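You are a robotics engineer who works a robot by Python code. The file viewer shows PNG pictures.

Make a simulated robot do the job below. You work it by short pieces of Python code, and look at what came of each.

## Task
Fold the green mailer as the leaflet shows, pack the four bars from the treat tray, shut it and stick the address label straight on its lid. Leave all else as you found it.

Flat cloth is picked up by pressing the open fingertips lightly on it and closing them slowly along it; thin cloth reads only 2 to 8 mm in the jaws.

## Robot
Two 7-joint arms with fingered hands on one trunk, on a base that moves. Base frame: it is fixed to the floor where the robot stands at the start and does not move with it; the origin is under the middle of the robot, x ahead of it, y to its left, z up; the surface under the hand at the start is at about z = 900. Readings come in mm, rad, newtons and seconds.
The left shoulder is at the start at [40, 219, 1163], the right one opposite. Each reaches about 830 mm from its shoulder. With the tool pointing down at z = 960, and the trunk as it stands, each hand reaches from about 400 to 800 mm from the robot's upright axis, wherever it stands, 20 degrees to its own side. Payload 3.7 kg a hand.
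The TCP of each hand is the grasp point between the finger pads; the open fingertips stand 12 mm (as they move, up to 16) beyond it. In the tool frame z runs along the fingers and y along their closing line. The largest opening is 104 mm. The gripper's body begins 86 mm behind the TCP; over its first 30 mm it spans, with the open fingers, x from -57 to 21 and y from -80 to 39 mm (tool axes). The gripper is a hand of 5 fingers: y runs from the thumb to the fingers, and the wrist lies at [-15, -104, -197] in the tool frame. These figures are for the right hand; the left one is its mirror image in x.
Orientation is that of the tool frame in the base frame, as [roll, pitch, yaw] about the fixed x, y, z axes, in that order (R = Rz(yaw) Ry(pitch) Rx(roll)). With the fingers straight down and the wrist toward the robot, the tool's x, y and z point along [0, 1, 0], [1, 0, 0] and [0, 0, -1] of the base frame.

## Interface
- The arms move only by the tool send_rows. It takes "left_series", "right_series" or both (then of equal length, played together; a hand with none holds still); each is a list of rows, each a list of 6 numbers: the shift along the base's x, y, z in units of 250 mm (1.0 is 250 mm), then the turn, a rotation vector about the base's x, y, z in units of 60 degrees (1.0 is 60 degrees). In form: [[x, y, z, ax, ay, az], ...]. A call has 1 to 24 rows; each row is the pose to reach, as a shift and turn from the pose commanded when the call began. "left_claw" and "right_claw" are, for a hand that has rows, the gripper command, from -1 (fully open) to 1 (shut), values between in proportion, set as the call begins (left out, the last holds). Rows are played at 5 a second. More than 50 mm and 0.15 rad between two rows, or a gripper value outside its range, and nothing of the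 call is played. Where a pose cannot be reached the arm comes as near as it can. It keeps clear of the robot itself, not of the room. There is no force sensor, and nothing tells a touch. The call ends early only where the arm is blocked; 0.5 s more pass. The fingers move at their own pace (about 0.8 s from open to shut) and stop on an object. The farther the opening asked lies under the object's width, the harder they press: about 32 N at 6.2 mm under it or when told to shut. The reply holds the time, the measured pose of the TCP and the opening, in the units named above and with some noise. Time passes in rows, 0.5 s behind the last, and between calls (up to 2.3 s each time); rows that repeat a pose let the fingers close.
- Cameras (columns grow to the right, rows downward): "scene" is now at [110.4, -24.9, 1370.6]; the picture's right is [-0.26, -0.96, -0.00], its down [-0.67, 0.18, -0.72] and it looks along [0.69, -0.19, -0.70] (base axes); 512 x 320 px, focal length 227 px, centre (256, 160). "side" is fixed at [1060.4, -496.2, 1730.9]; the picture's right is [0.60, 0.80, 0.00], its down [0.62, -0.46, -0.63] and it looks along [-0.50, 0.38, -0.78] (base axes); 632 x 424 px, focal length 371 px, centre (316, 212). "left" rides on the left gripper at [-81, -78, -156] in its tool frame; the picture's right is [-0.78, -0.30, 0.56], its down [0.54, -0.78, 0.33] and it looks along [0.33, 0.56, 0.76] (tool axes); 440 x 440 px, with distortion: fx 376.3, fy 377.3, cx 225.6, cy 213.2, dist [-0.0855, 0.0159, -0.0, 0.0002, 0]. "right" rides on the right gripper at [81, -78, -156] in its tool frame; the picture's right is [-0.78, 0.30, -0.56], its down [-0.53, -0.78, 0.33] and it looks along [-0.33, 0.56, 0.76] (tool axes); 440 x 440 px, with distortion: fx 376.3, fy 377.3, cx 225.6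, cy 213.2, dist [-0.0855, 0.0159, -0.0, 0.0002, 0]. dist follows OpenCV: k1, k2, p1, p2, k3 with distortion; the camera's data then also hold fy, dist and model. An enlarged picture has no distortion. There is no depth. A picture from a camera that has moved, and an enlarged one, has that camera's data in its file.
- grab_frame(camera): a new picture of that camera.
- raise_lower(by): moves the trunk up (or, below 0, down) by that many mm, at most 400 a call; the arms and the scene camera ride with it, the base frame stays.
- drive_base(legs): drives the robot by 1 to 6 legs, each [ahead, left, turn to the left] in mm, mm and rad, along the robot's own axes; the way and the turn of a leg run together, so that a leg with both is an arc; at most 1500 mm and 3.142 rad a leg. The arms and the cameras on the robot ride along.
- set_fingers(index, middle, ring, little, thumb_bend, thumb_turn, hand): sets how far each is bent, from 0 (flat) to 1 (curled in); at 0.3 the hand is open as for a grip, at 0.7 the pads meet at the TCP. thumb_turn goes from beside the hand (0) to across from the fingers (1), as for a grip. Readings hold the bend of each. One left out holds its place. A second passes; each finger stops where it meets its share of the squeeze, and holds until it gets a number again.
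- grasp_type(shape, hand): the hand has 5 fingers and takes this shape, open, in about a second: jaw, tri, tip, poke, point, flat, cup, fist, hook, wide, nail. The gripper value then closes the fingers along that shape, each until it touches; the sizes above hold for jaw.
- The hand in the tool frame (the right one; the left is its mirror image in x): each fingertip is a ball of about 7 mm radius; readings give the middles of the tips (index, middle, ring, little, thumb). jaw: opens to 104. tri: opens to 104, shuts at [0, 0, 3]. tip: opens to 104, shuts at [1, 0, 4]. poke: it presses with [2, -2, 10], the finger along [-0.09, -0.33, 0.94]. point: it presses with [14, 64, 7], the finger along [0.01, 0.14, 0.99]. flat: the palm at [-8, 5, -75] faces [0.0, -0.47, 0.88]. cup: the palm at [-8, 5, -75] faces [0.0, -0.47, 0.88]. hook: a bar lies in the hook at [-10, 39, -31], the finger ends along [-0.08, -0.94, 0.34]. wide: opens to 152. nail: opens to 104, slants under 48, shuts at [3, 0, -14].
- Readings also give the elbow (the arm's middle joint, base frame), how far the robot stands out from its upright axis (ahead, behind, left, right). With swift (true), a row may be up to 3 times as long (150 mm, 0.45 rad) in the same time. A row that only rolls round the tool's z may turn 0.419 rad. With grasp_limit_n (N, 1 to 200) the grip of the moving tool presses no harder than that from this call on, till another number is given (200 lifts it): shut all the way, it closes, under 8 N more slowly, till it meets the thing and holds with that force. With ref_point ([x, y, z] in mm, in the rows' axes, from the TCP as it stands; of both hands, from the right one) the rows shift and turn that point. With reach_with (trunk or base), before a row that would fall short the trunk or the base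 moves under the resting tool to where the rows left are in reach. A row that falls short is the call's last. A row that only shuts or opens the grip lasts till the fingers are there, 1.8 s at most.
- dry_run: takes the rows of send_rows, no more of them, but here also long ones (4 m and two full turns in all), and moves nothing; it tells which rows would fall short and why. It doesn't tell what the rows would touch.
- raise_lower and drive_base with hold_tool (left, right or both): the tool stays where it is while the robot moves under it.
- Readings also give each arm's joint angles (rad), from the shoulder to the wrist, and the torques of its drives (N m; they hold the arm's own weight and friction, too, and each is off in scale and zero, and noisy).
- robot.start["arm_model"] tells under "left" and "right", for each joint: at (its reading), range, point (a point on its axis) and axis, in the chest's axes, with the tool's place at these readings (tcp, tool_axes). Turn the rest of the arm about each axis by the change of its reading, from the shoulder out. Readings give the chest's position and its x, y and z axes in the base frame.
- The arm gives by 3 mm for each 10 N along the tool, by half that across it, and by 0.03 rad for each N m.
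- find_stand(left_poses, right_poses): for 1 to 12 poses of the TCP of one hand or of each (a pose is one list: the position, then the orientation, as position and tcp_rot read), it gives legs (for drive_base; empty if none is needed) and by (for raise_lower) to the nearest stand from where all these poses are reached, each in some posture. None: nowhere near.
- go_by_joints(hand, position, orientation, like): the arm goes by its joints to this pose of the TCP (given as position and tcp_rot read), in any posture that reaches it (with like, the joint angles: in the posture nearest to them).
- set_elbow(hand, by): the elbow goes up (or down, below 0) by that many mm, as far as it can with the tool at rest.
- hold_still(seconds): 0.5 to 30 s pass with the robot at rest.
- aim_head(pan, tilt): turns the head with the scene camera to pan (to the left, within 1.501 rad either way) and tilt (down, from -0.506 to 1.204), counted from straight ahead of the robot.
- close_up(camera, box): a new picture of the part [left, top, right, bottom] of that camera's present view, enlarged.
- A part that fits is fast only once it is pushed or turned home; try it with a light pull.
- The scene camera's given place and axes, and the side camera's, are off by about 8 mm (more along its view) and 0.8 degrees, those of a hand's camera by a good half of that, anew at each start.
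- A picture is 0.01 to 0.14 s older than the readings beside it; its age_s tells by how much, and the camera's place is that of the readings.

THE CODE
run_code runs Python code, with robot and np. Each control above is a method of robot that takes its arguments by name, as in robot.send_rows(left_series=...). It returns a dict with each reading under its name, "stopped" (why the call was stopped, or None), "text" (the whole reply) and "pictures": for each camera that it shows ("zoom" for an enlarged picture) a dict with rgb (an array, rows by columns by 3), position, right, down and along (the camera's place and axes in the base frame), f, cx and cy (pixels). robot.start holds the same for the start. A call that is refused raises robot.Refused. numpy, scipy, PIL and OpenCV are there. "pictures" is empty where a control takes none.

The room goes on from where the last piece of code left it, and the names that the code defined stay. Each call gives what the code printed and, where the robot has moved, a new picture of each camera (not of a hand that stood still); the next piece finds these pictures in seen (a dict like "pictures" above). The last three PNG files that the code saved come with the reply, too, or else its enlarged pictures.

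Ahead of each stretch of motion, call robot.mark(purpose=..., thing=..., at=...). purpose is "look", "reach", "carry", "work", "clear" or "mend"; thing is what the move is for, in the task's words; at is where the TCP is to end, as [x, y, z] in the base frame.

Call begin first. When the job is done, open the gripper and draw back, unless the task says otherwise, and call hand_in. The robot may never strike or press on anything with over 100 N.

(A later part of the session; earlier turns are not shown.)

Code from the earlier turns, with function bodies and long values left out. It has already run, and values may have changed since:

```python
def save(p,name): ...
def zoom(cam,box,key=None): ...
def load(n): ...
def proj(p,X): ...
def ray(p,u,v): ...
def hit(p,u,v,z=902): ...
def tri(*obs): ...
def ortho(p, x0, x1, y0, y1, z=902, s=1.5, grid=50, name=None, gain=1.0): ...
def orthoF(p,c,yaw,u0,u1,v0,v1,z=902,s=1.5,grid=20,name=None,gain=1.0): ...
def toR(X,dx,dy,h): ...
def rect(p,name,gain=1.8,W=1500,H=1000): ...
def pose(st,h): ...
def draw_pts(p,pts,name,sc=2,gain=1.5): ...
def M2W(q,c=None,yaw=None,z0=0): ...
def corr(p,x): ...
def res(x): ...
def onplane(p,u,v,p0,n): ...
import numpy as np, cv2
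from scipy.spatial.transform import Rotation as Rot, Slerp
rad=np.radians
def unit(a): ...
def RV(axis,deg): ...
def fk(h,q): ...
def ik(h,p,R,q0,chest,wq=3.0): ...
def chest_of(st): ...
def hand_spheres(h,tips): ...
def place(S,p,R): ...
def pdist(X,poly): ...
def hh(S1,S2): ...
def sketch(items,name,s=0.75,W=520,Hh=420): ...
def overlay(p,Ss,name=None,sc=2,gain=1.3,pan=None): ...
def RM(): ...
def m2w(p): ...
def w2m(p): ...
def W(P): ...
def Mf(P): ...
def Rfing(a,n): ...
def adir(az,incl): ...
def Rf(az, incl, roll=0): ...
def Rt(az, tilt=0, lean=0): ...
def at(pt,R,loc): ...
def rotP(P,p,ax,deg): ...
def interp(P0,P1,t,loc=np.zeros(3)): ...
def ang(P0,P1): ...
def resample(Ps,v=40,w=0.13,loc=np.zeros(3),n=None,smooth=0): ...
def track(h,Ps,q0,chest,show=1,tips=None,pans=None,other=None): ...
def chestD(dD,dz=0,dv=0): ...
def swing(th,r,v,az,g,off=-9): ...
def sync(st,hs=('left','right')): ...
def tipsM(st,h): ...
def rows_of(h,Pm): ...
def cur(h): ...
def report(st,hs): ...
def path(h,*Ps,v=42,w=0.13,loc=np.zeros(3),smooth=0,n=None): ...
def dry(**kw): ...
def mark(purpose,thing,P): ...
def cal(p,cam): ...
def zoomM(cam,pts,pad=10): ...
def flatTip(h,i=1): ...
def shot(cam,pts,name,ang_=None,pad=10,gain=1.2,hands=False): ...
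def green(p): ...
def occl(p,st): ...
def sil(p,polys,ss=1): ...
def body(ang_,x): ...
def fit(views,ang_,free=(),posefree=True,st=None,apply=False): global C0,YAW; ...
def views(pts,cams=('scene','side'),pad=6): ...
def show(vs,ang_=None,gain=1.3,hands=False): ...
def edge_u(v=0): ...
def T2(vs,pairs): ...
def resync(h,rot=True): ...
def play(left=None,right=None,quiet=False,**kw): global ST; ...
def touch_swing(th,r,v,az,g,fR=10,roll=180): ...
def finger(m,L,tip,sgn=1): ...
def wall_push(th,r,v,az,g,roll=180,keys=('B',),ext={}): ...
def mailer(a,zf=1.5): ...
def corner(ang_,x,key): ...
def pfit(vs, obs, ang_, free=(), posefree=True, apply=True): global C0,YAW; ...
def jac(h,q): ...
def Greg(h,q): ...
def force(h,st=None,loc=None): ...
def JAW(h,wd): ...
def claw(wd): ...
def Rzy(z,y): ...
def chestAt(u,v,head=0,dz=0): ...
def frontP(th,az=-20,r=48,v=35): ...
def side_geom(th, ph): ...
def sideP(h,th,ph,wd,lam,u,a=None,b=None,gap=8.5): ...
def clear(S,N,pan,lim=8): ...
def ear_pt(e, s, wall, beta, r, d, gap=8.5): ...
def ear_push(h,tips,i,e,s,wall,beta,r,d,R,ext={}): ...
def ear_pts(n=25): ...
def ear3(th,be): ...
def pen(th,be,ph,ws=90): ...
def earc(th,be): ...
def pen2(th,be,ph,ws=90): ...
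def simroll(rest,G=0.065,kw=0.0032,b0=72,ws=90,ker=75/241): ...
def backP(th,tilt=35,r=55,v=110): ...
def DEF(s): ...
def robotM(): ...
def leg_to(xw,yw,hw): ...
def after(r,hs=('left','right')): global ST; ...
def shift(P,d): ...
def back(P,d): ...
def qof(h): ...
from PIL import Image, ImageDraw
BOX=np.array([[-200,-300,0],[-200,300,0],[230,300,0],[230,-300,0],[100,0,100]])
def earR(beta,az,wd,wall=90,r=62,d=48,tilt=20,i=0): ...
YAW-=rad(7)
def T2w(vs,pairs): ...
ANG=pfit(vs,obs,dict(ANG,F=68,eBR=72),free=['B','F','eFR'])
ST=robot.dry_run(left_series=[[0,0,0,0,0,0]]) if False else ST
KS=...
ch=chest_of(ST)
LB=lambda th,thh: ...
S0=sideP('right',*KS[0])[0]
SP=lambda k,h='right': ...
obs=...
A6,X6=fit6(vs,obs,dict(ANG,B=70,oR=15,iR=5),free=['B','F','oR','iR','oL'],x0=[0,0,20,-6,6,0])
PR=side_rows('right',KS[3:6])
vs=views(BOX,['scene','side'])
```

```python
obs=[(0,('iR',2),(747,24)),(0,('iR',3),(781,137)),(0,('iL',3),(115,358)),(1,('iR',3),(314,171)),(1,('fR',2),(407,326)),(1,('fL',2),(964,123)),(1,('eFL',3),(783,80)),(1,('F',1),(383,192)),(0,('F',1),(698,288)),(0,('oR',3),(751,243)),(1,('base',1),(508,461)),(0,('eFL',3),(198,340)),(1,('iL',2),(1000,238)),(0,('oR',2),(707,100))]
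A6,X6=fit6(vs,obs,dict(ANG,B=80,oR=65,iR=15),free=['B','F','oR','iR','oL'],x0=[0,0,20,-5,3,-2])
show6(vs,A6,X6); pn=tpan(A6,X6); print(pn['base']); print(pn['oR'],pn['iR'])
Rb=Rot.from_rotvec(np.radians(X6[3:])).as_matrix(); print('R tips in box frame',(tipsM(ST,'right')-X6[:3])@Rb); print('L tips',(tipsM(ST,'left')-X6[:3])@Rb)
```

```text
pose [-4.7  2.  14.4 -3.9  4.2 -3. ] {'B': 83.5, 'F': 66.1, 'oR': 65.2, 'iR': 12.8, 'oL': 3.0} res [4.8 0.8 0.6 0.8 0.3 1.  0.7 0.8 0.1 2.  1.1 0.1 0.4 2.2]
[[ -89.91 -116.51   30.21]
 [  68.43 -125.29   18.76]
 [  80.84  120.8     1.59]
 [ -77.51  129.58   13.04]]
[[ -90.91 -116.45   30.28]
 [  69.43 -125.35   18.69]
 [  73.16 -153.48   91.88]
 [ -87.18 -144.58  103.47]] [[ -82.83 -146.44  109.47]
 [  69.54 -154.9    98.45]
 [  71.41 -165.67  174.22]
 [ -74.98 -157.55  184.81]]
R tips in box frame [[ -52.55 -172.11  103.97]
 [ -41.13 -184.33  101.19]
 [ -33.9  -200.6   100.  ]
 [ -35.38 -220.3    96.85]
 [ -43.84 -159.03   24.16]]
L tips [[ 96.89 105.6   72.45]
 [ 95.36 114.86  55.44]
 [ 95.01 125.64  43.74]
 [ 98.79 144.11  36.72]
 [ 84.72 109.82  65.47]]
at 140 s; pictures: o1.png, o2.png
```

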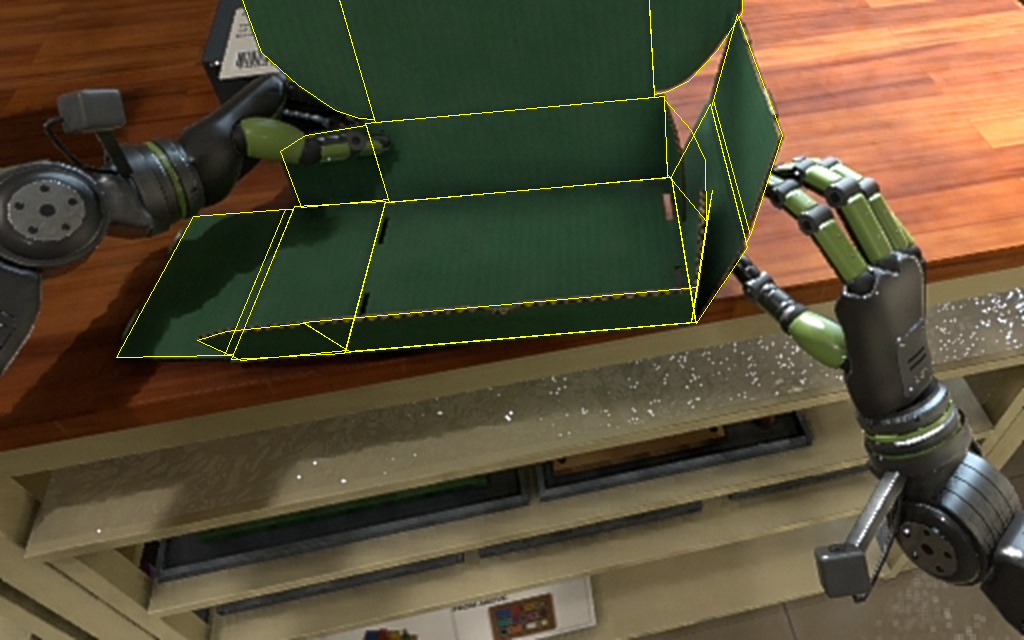

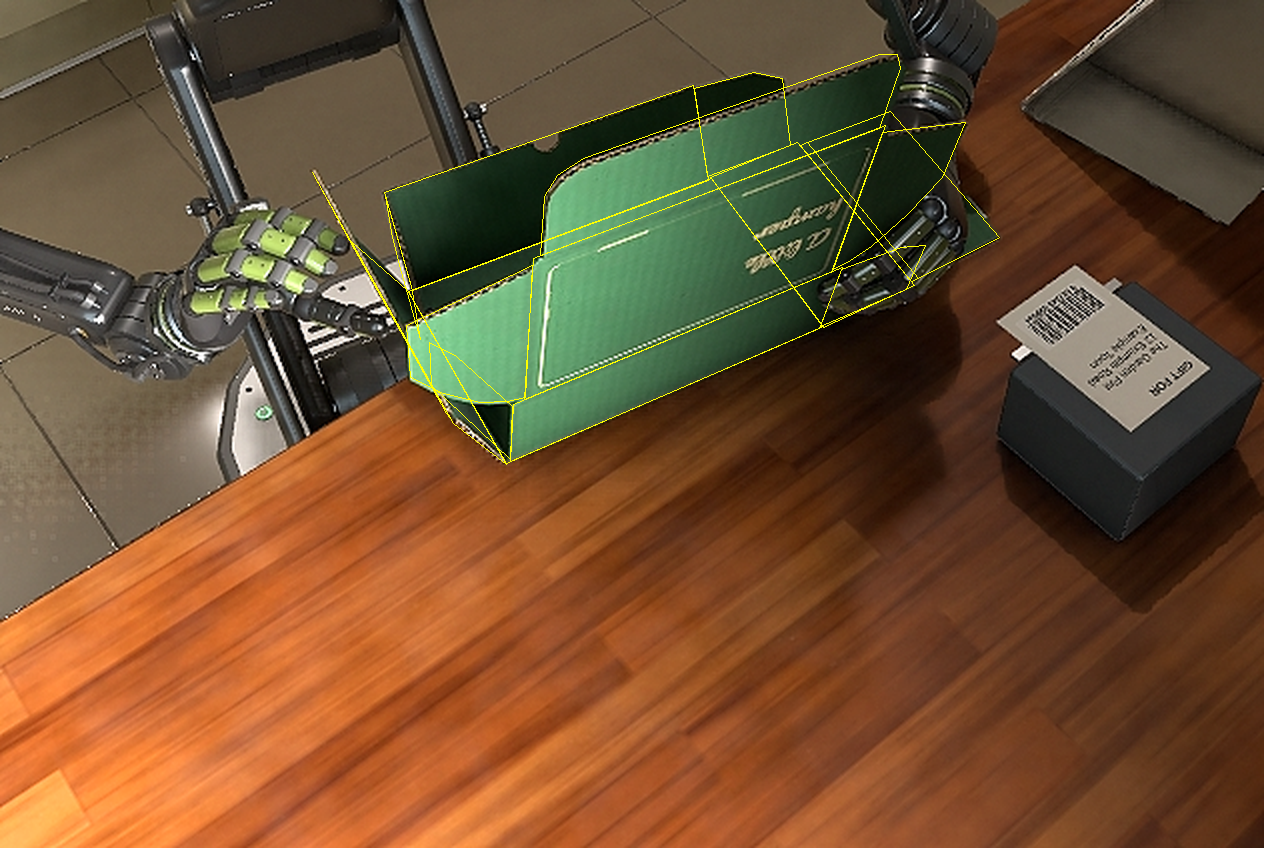

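```python
C0=m2w(np.array([-5,1.6,0.]))[:2]; YAW-=rad(3.0)
ANG=dict(ANG,B=86,F=66,eFR=90,eBR=90)
DEF('''
def rollP(h,th,ph,wd,lam,u,b,tg=0):
    """index on the inner panel at b from its crease and at u; thumb tg off the outer wall"""
    s=1 if h=='left' else -1; T=JAW(h,wd)
    e=lambda a: np.array([np.cos(rad(a)),np.sin(rad(a))]); n=lambda a: np.array([np.sin(rad(a)),-np.cos(rad(a))])
    h0=np.array([123.5,1.5]); h2=h0+78.5*e(th)+6.5*e(th+ph/2); ip=h2+b*e(th+ph)+8.5*n(th+ph)
    def make(psi):
        y=np.array([0,s*np.cos(psi),np.sin(psi)]); m=np.array([0,-s*np.sin(psi),np.cos(psi)])
        z=np.cos(rad(lam))*np.array([1.,0,0])+np.sin(rad(lam))*m
        return at(np.array([u,s*ip[0],ip[1]]),Rzy(z,y),T[0])
    best=None
    for psi in np.radians(np.arange(th+ph/2-75,th+ph/2+40,0.25)):
        P=make(psi); t=P[0]+P[1]@T[4]; q=np.array([s*t[1],t[2]])-h0; d=q@n(th)-8.5-tg
        if best is not None and best[0]>0 and d<=0: break
        if best is None or abs(d)<abs(best[0]) or best[0]<0<d: best=(d,P,q@e(th))
    return best[1],round(float(best[2]),0),round(float(best[0]),1)
''')
print(cur('right')[0],tipsM(ST,'right'))
KR=[(80,16,50,38,-52,26,6),(89,25,50,43,-51,26,4),(90,50,50,52,-49,28,4),(90,75,50,60,-47,30,3),(90,100,50,68,-46,33,1),(90,125,40,77,-45,35,0),(90,150,25,84,-45,36,0),(90,180,9,88,-45,36,0)]
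for k in KR:
    P,a,d=rollP('right',*k); print(k,P[0],a,d,P[1][:,1],chk('right',k[2],P,dict(ANG,F=66 if k[1]<60 else 85,oR=k[0],iR=k[1]),6))
margins('right',[rollP('right',*k)[0] for k in KR],qof('right'),ch)
```

```text
[ -44.66 -164.57   92.86] [[ -44.26 -163.85  133.6 ]
 [ -33.04 -176.26  130.86]
 [ -25.89 -192.6   130.29]
 [ -27.54 -212.47  128.64]
 [ -41.34 -156.37   52.66]]
(80, 16, 50, 38, -52, 26, 6) [ -53.44 -150.86   80.04] 49.0 0.1 [-0.   -0.03  1.  ] ['oR:thT 6', 'iR:idxT -0']
(89, 25, 50, 43, -51, 26, 4) [ -51.67 -134.98   83.82] 50.0 0.1 [-0.    0.17  0.98] ['oR:thT 4', 'iR:idxT 0']
(90, 50, 50, 52, -49, 28, 4) [ -48.28 -126.19   85.35] 52.0 0.1 [-0.    0.42  0.91] ['oR:thT 4', 'iR:idxT -0']
(90, 75, 50, 60, -47, 30, 3) [ -45.06 -118.96   81.2 ] 51.0 0.1 [0.   0.61 0.79] ['eFR:thT 6', 'oR:thT 3', 'iR:idxT -0']
(90, 100, 50, 68, -46, 33, 1) [ -42.88 -113.15   70.72] 43.0 0.2 [0.   0.72 0.69] ['eFR:thT 4', 'oR:thT 1', 'iR:idxT 0']
(90, 125, 40, 77, -45, 35, 0) [ -40.61 -111.07   62.51] 42.0 0.1 [0.   0.85 0.52] ['eFR:thT 3', 'oR:thT -0', 'iR:idxT -0']
(90, 150, 25, 84, -45, 36, 0) [ -39.65 -111.48   60.53] 53.0 -0.3 [-0.    1.    0.04] ['eFR:thT 2', 'oR:thT -1', 'iR:idxT 0']
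(90, 180, 9, 88, -45, 36, 0) [ -39.17 -119.14   50.61] 47.0 0.0 [ 0.    0.99 -0.14] ['eFR:thT 3', 'oR:thT -0', 'iR:idxT -0']
right 0.65(j4) 0.60(j4) 0.56(j4) 0.57(j4) 0.63(j4) 0.51(j3) 0.22(j3) 0.21(j3)
at 140 s; pictures: none, as the robot has not moved
```

```python
RP=lambda k,h='right': rollP(h,*k)[0]
PR=path('right',RP(KR[0]),RP(KR[1]),n=5)
L0=cur('left'); L1=shift(rotP(L0,[79.5,0,1.5],[0,1,0],-8),[0,0,-1.5])
PL=path('left',L1,n=5)
play(left=PL,right=PR,right_claw=claw(50))
vs=views(BOX,['scene','side'])
show6(vs,dict(ANG,oR=89,iR=25),np.zeros(6))
```

```text
left tcp [ 82.  115.9  66.9] dev [-0.8 -0.5  0.8] rot [-0.   0.1 -0.3] w 0.3 q [ 0.36  0.69 -0.23  1.64  1.69 -0.61  0.15] elb [-327.  364.   40.]
   tips [[90.5, 109.8, 74.1], [90.8, 119.6, 55.4], [90.8, 127.8, 44.0], [95.3, 145.7, 36.0], [78.4, 112.2, 65.6]] bend [0.68, 0.71, 0.71, 0.71, 0.7, 1.0]
right tcp [ -51.8 -135.2   83.3] dev [-0.2 -0.2 -0.5] rot [ 0.   0.2 -0.2] w 51.1 q [ 0.28  0.82 -0.84  1.94  0.66  0.6  -0.06] elb [-407. -491.   46.]
   tips [[-53.6, -121.5, 118.2], [-40.9, -135.0, 115.5], [-32.0, -148.4, 119.1], [-32.1, -167.9, 123.3], [-49.9, -138.3, 52.1]] bend [0.47, 0.51, 0.5, 0.51, 0.52, 1.0]
at 141 s; pictures: scene, right, left, side, o1.png, o2.png
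```

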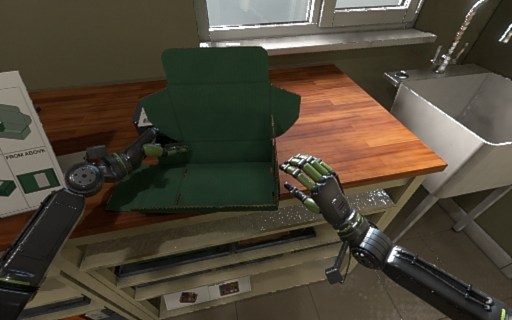

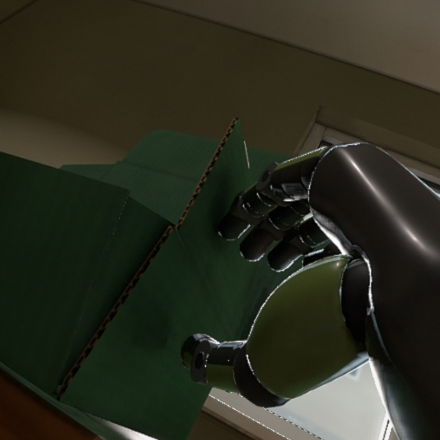

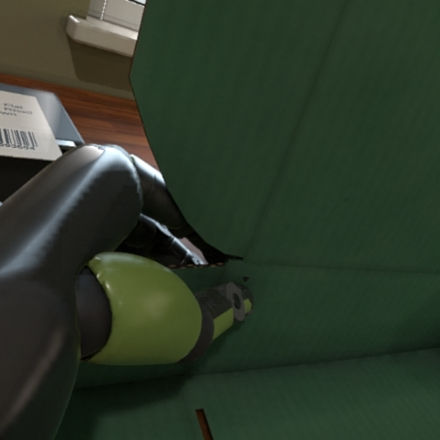

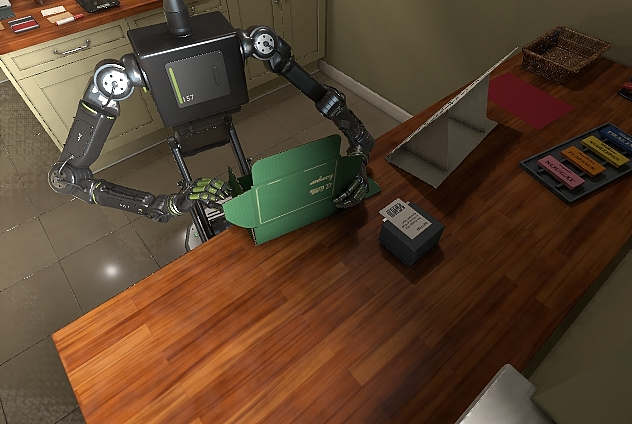

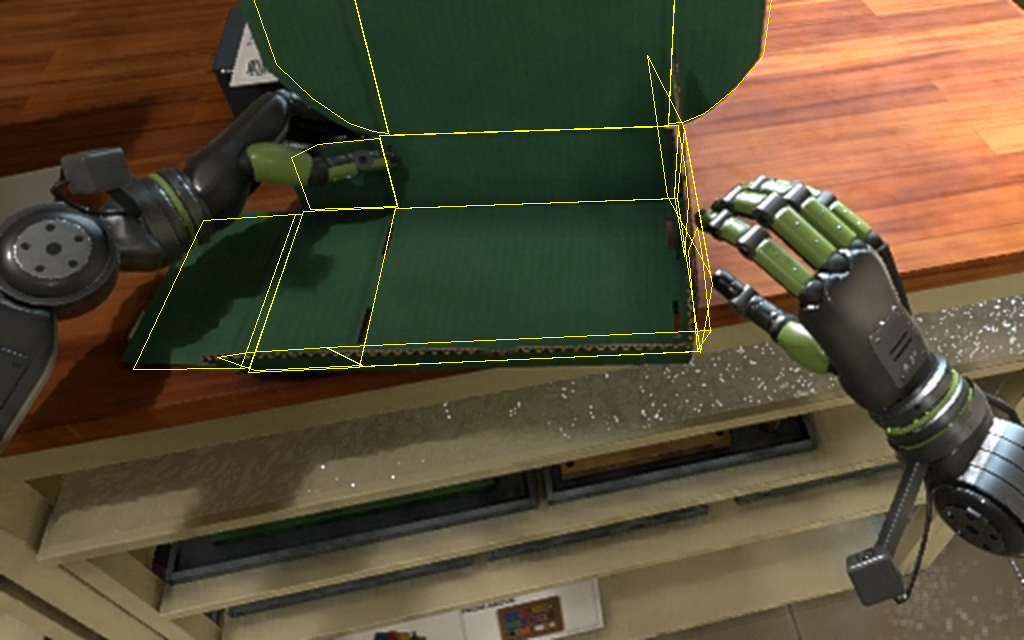

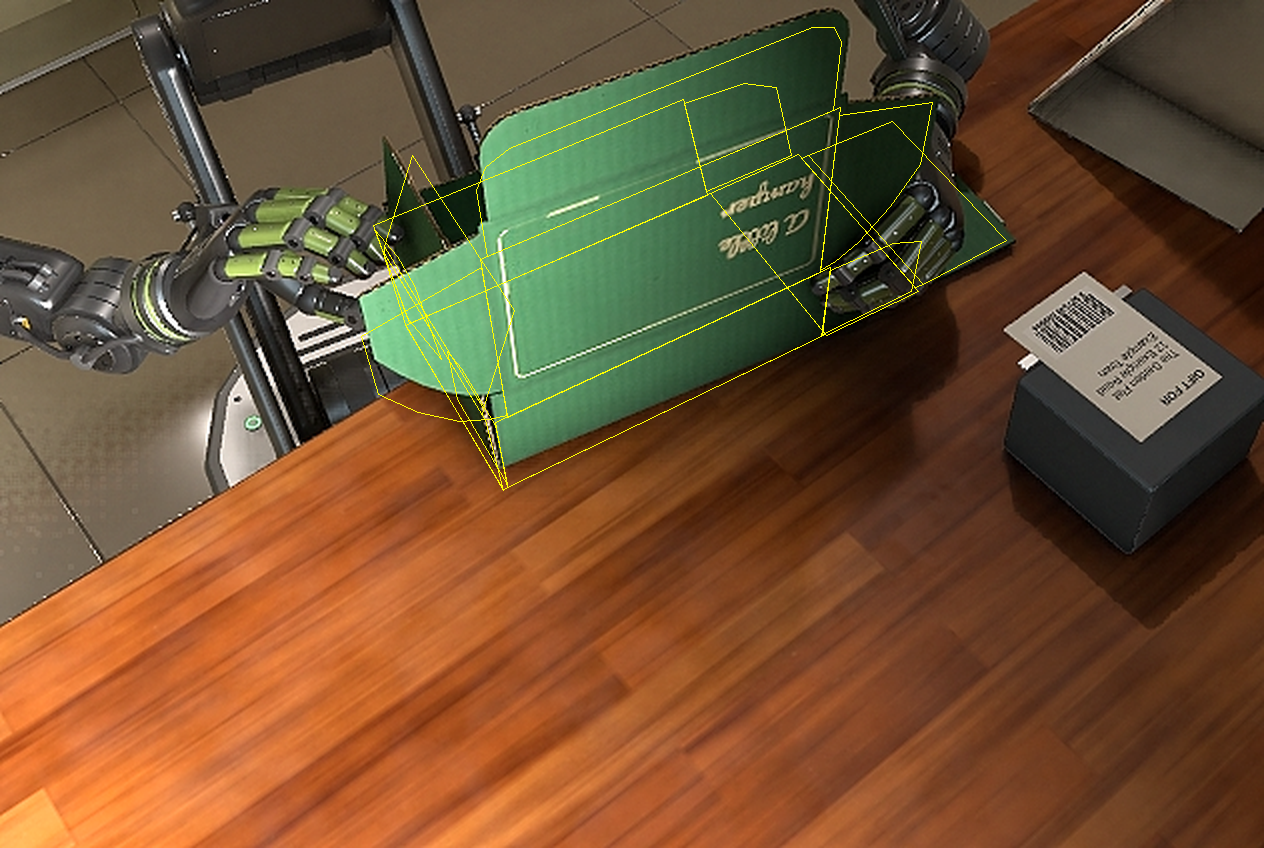

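```python
obs=[(0,('iL',3),(121,361)),(1,('iR',3),(385,139)),(1,('fR',2),(360,297)),(1,('fL',2),(933,102)),(0,('F',1),(698,347)),(1,('base',1),(504,468)),(0,('eFL',3),(200,358)),(1,('iL',2),(1015,241)),(0,('base',0),(690,363)),(0,('B',1),(677,126)),(0,('iR',2),(675,62))]
A6,X6=fit6(vs,obs,dict(ANG,B=88,oR=90,iR=15),free=['B','F','oR','iR'],x0=[-5,0,3,-1,0,-3])
pn=tpan(A6,X6); print(pn['base'])
Rb=Rot.from_rotvec(np.radians(X6[3:])).as_matrix(); print('R tips in box frame',(tipsM(ST,'right')-X6[:3])@Rb); print('L tips',(tipsM(ST,'left')-X6[:3])@Rb)
v2=views(np.array([[-130,-170,0],[-130,-40,0],[100,-170,170],[100,-40,170]]),['scene','side'])
show6(v2,A6,X6,gain=1.7)
p=robot.grab_frame(camera='right')['pictures']['right']; Image.fromarray(np.clip(p['rgb']*2.0,0,255).astype('uint8')).resize((880,880),Image.LANCZOS).save('o3.png')
```

```text
pose [-7.2  6.4  5.1 -0.8 -0.8 -2.6] {'B': 85.6, 'F': 65.0, 'oR': 75.4, 'iR': 35.5} res [1.2 1.8 2.  4.1 1.7 3.3 0.5 0.4 0.3 1.5 2. ]
[[ -92.27 -113.32    7.12]
 [  66.55 -120.51    9.51]
 [  77.77  126.22    6.13]
 [ -81.05  133.41    3.74]]
R tips in box frame [[ -38.88 -131.42  111.84]
 [ -25.59 -144.31  108.82]
 [ -16.04 -157.38  112.05]
 [ -15.2  -176.86  115.99]
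 [ -35.42 -147.12   45.45]]
L tips [[ 94.02 106.74  69.05]
 [ 93.6  116.77  50.46]
 [ 93.04 125.18  39.24]
 [ 96.59 143.37  31.44]
 [ 81.66 108.69  60.79]]
at 141 s; pictures: o1.png, o2.png, o3.png
```

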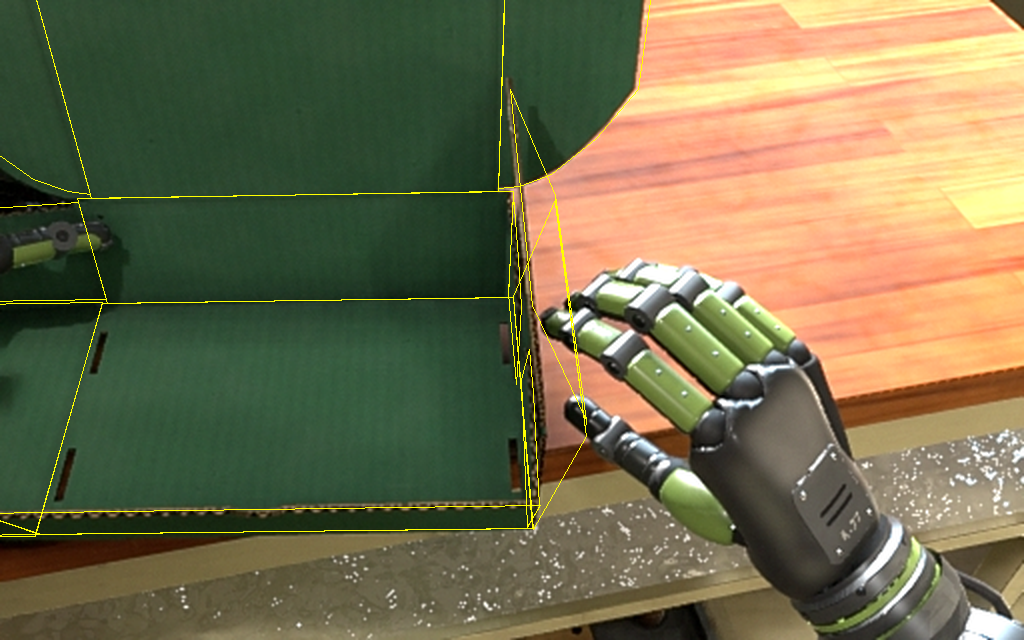

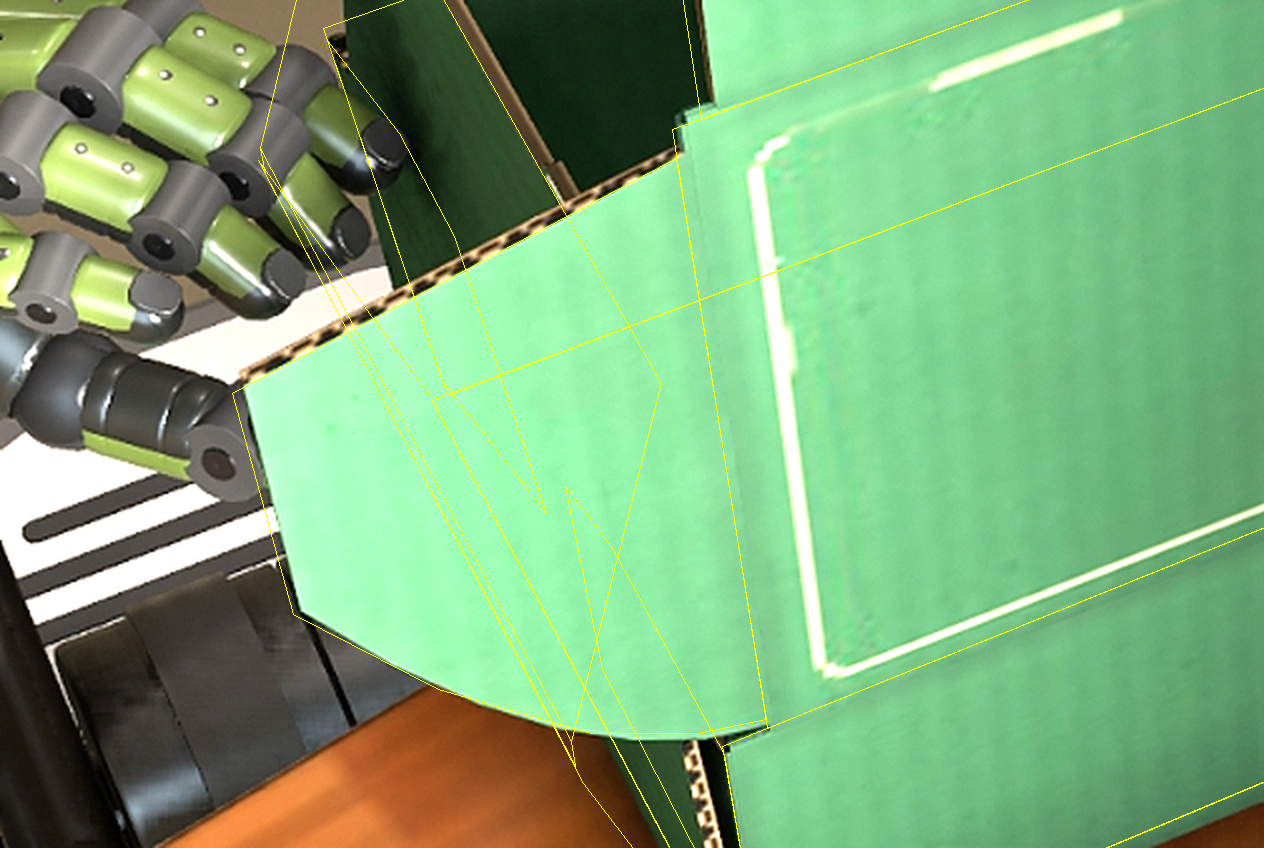

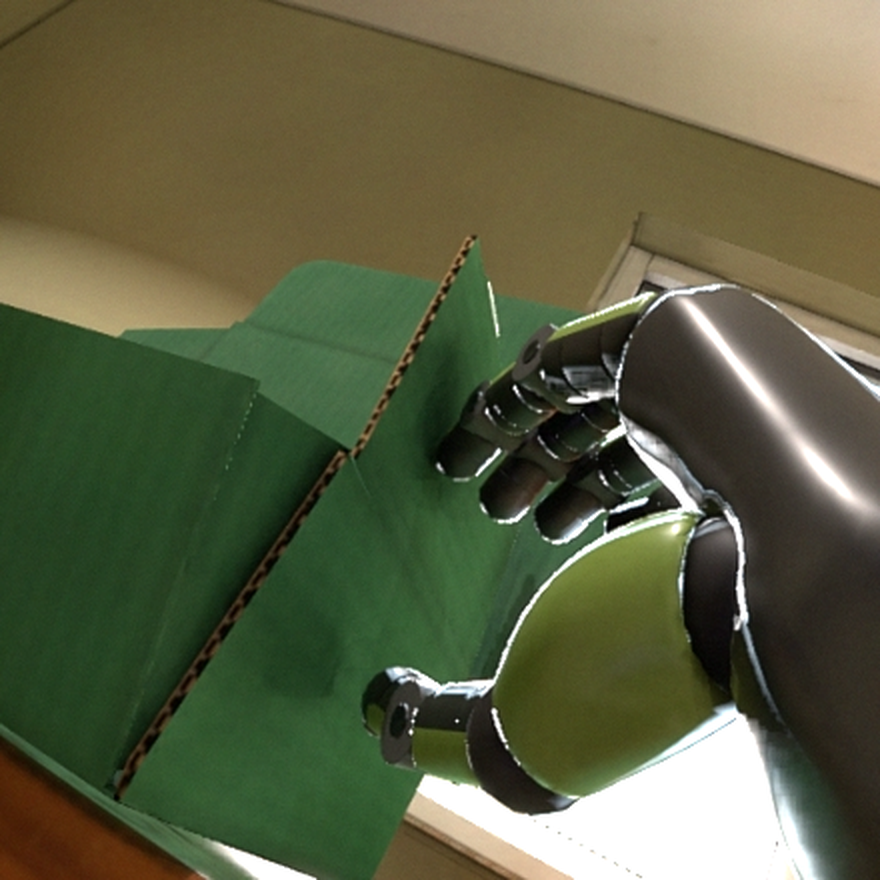

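```python
DEF('''
def reframe(x):
    global C0,YAW
    C0=m2w(np.array([x[0],x[1],0.]))[:2]; YAW+=rad(x[5]); print('C0',np.round(C0,1),'yaw',round(np.degrees(YAW),2),'edge',[round(float(edge_u(v))) for v in(-120,0,120,200,280)])
def roll_rows(h,ks,w=0.125,v=22):
    Ps=[cur(h)]
    for a,b in zip(ks[:-1],ks[1:]):
        for t in np.linspace(0,1,4)[:-1]: Ps.append(rollP(h,*(np.array(a)*(1-t)+np.array(b)*t))[0])
    Ps.append(rollP(h,*ks[-1])[0])
    return resample(Ps,v=v,w=w)
''')
reframe(X6); ANG['F']=65
print(cur('right')[0],tipsM(ST,'right'))
K=[(91,30,50,46,-38,28,4),(91,50,50,53,-36,30,4),(91,72,50,62,-34,32,3)]
PR=roll_rows('right',K); print(len(PR),[P[0] for P in PR])
mark('work','right inner panel of the green mailer',RP((90,180,9,88,-30,36,0)))
play(right=PR)
RB=np.array([[-130,-170,0],[-130,0,0],[100,-170,170],[100,0,170]])
v2=views(RB,['scene','side'])
show6(v2,dict(ANG,oR=91,iR=65),np.zeros(6),gain=1.7)
p=robot.grab_frame(camera='right')['pictures']['right']; Image.fromarray(np.clip(p['rgb']*2.0,0,255).astype('uint8')).resize((880,880),Image.LANCZOS).save('o3.png')
```

```text
C0 [ 455.5 -167.4] yaw -8.0 edge [-28, -53, -78, -94, -111]
[ -37.99 -143.27   83.82] [[ -40.57 -129.88  118.15]
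 [ -27.24 -142.81  115.51]
 [ -17.74 -155.83  119.06]
 [ -16.96 -175.26  123.29]
 [ -36.12 -146.49   52.05]]
5 [array([ -37.91, -129.62,   86.58]), array([ -36.39, -126.55,   87.3 ]), array([ -34.88, -123.37,   87.16]), array([ -33.33, -120.09,   85.91]), array([ -31.76, -117.  ,   83.72])]
right tcp [ -32.  -117.6   85.1] dev [-0.2 -0.6  1.4] rot [ 0.  -0.2  0. ] w 50.4 q [ 1.09  1.01 -1.47  2.    0.4   0.27  0.48] elb [-287. -554.  179.]
   tips [[-36.0, -91.0, 106.9], [-20.1, -98.5, 110.6], [-7.2, -105.5, 118.0], [-0.8, -119.5, 130.7], [-31.3, -136.8, 58.8]] bend [0.5, 0.51, 0.5, 0.51, 0.5, 1.0]
at 143 s; pictures: scene, right, side, o1.png, o2.png, o3.png
```

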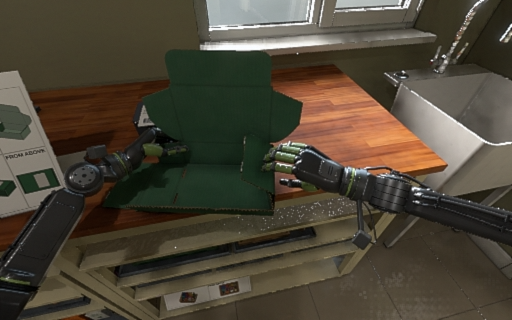

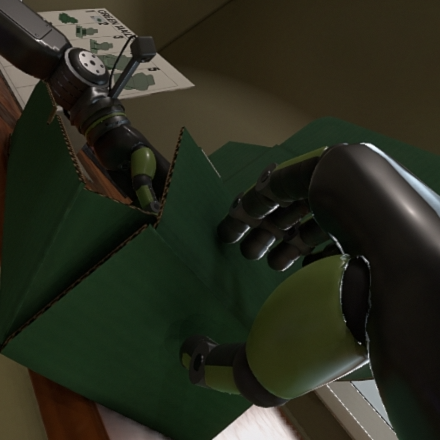

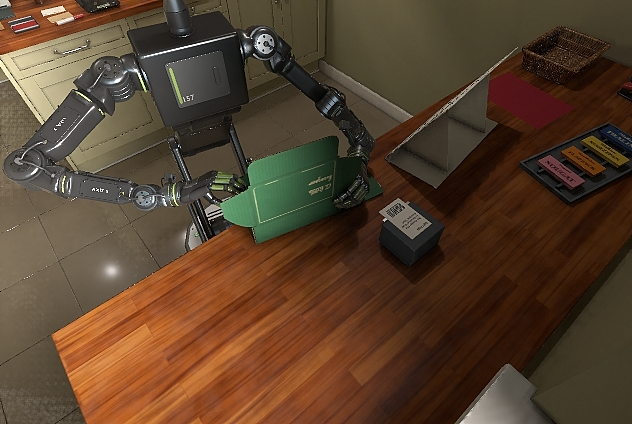

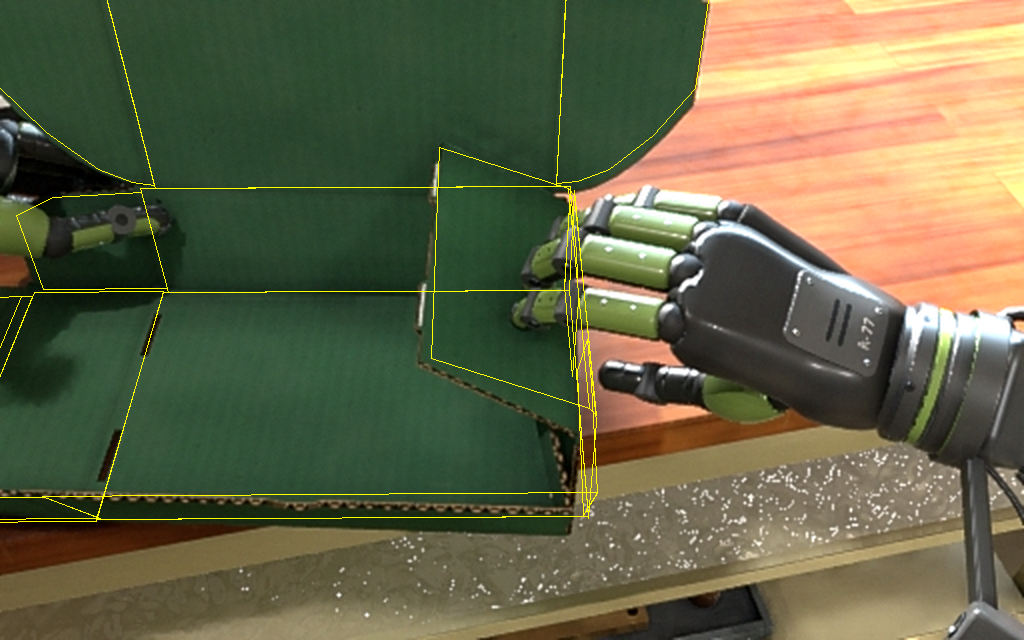

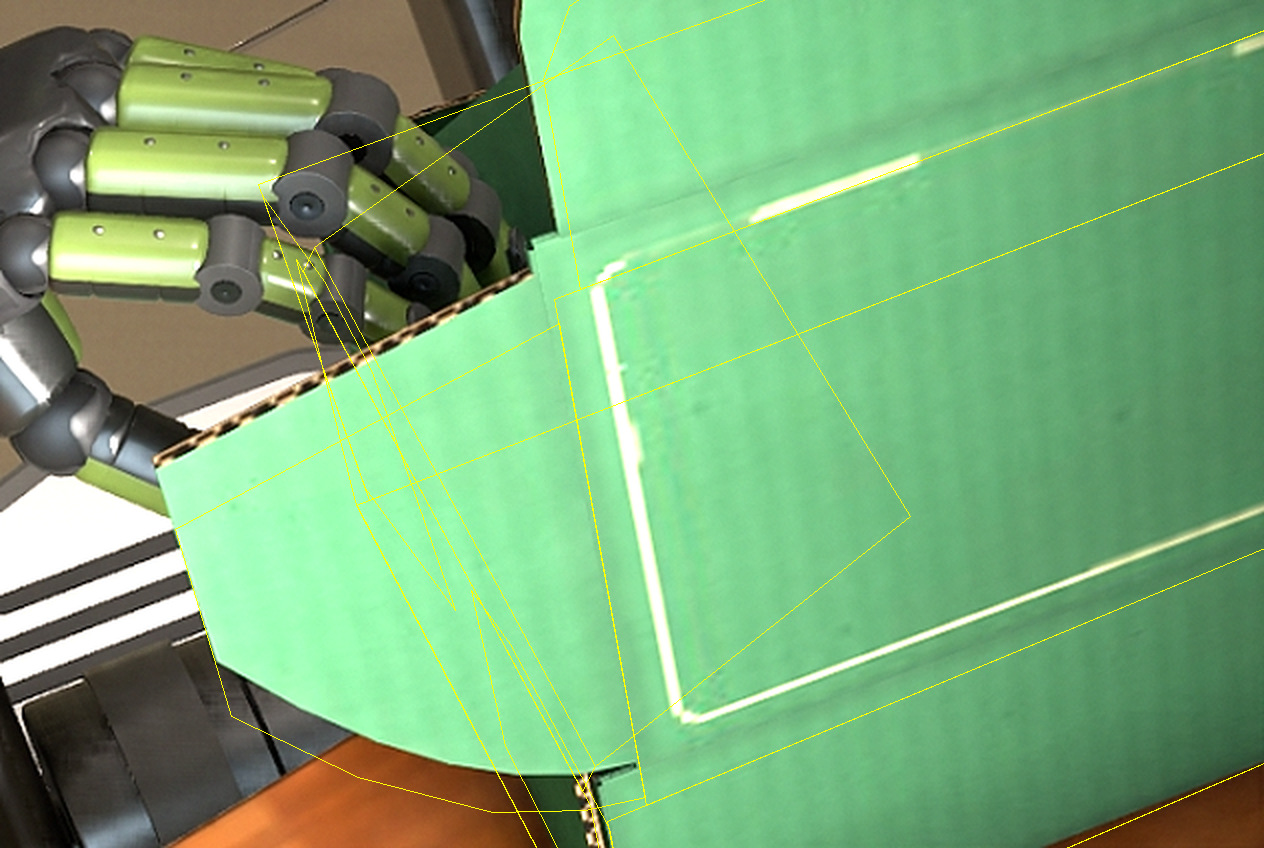

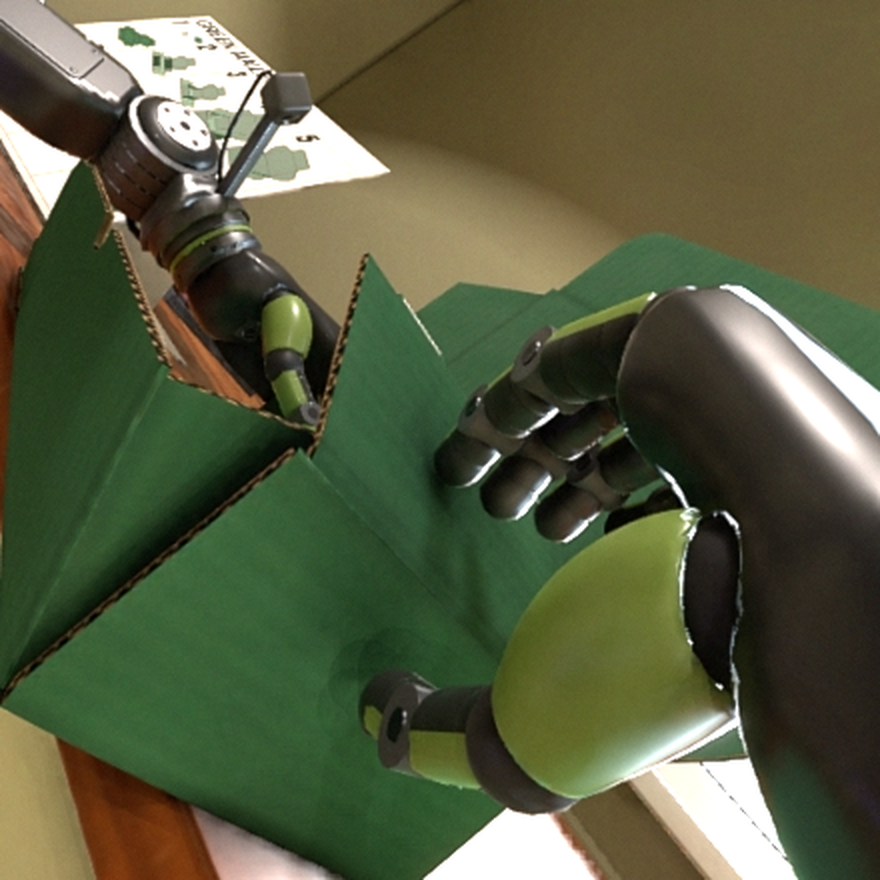

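```python
vs=views(BOX,['scene','side'])
allv=[v2[0],v2[1],vs[0],vs[1]]
show6(vs,dict(ANG,oR=91,iR=62),[-3,3,0,0,0,-2],gain=1.5)
obs=[(0,('iR',3),(418,364)),(0,('oR',3),(577,433)),(0,('base',0),(570,534)),(0,('F',1),(572,512)),(1,('fR',2),(157,466)),(1,('fR',3),(216,660)),(1,('B',1),(594,776)),(0,('lid',0),(556,192))]
A6,X6=fit6(allv,obs,dict(ANG,B=88,oR=90,iR=62),free=['B','F','oR','iR'],x0=[-3,3,0,0,0,-2])
```

```text
pose [-2.7  5.5  1.8 -0.1 -0.5 -2.9] {'B': 85.4, 'F': 64.5, 'oR': 90.1, 'iR': 62.7} res [1.2 2.8 1.6 0.4 0.9 1.7 0.6 0.6]
at 143 s; pictures: o1.png, o2.png
```

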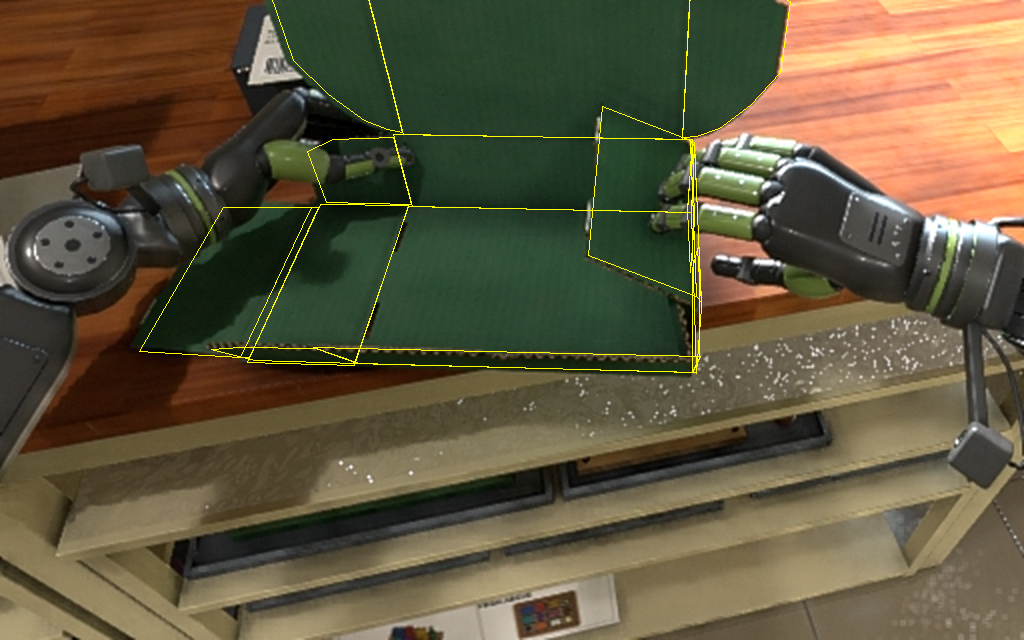

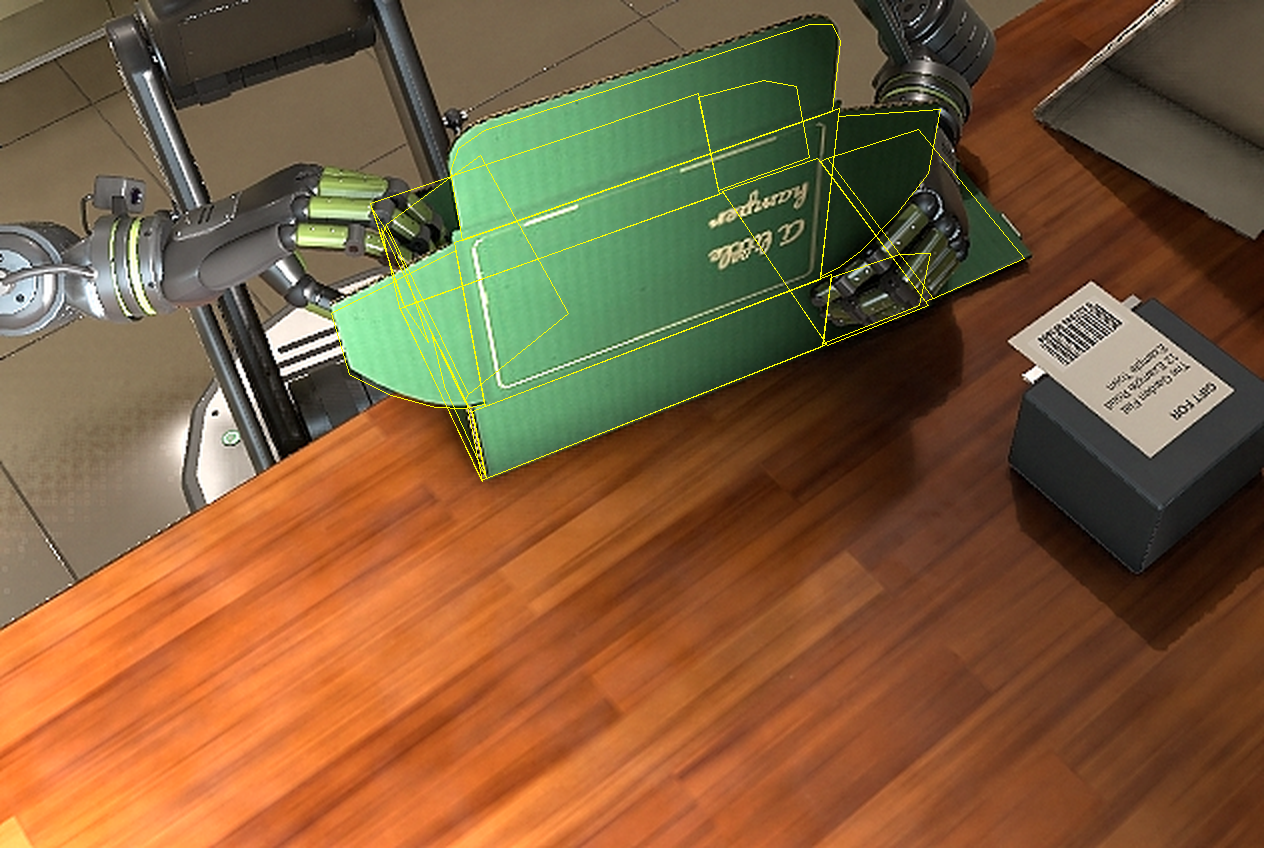

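```python
reframe(X6); print(tipsM(ST,'right'))
K=[(89,72,50,62,-28,31,3),(87,84,50,67,-27,33,3),(86,96,50,72,-26,35,2)]
PR=roll_rows('right',K,w=0.11); print(len(PR),[P[0] for P in PR])
play(right=PR)
v2=views(RB,['scene'])
show6(v2,dict(ANG,oR=87,iR=90),np.zeros(6),gain=1.7,keys=['base','F','oR','iR'])
p=robot.grab_frame(camera='right')['pictures']['right']; Image.fromarray(np.clip(p['rgb']*2.0,0,255).astype('uint8')).resize((880,880),Image.LANCZOS).save('o3.png')
```

```text
C0 [ 453.6 -161.5] yaw -10.9 edge [-21, -52, -83, -104, -125]
[[ -28.4   -98.13  106.94]
 [ -12.14 -104.74  110.57]
 [   1.12 -111.12  118.04]
 [   8.2  -124.74  130.7 ]
 [ -21.33 -143.61   58.79]]
3 [array([ -25.37, -120.19,   82.53]), array([ -23.96, -119.61,   80.31]), array([ -22.31, -117.55,   75.36])]
right tcp [ -21.9 -120.1   78.8] dev [ 0.4 -2.5  3.4] rot [ 0.6 -0.1  0.1] w 50.8 q [ 1.42  0.97 -1.79  1.94  0.34  0.31  0.75] elb [-226. -564.  229.]
   tips [[-26.7, -91.8, 98.7], [-9.9, -97.1, 100.8], [4.6, -101.7, 107.2], [14.2, -113.4, 120.1], [-21.5, -141.6, 54.4]] bend [0.49, 0.51, 0.5, 0.51, 0.5, 1.0]
at 144 s; pictures: scene, right, side, o1.png, o3.png
```

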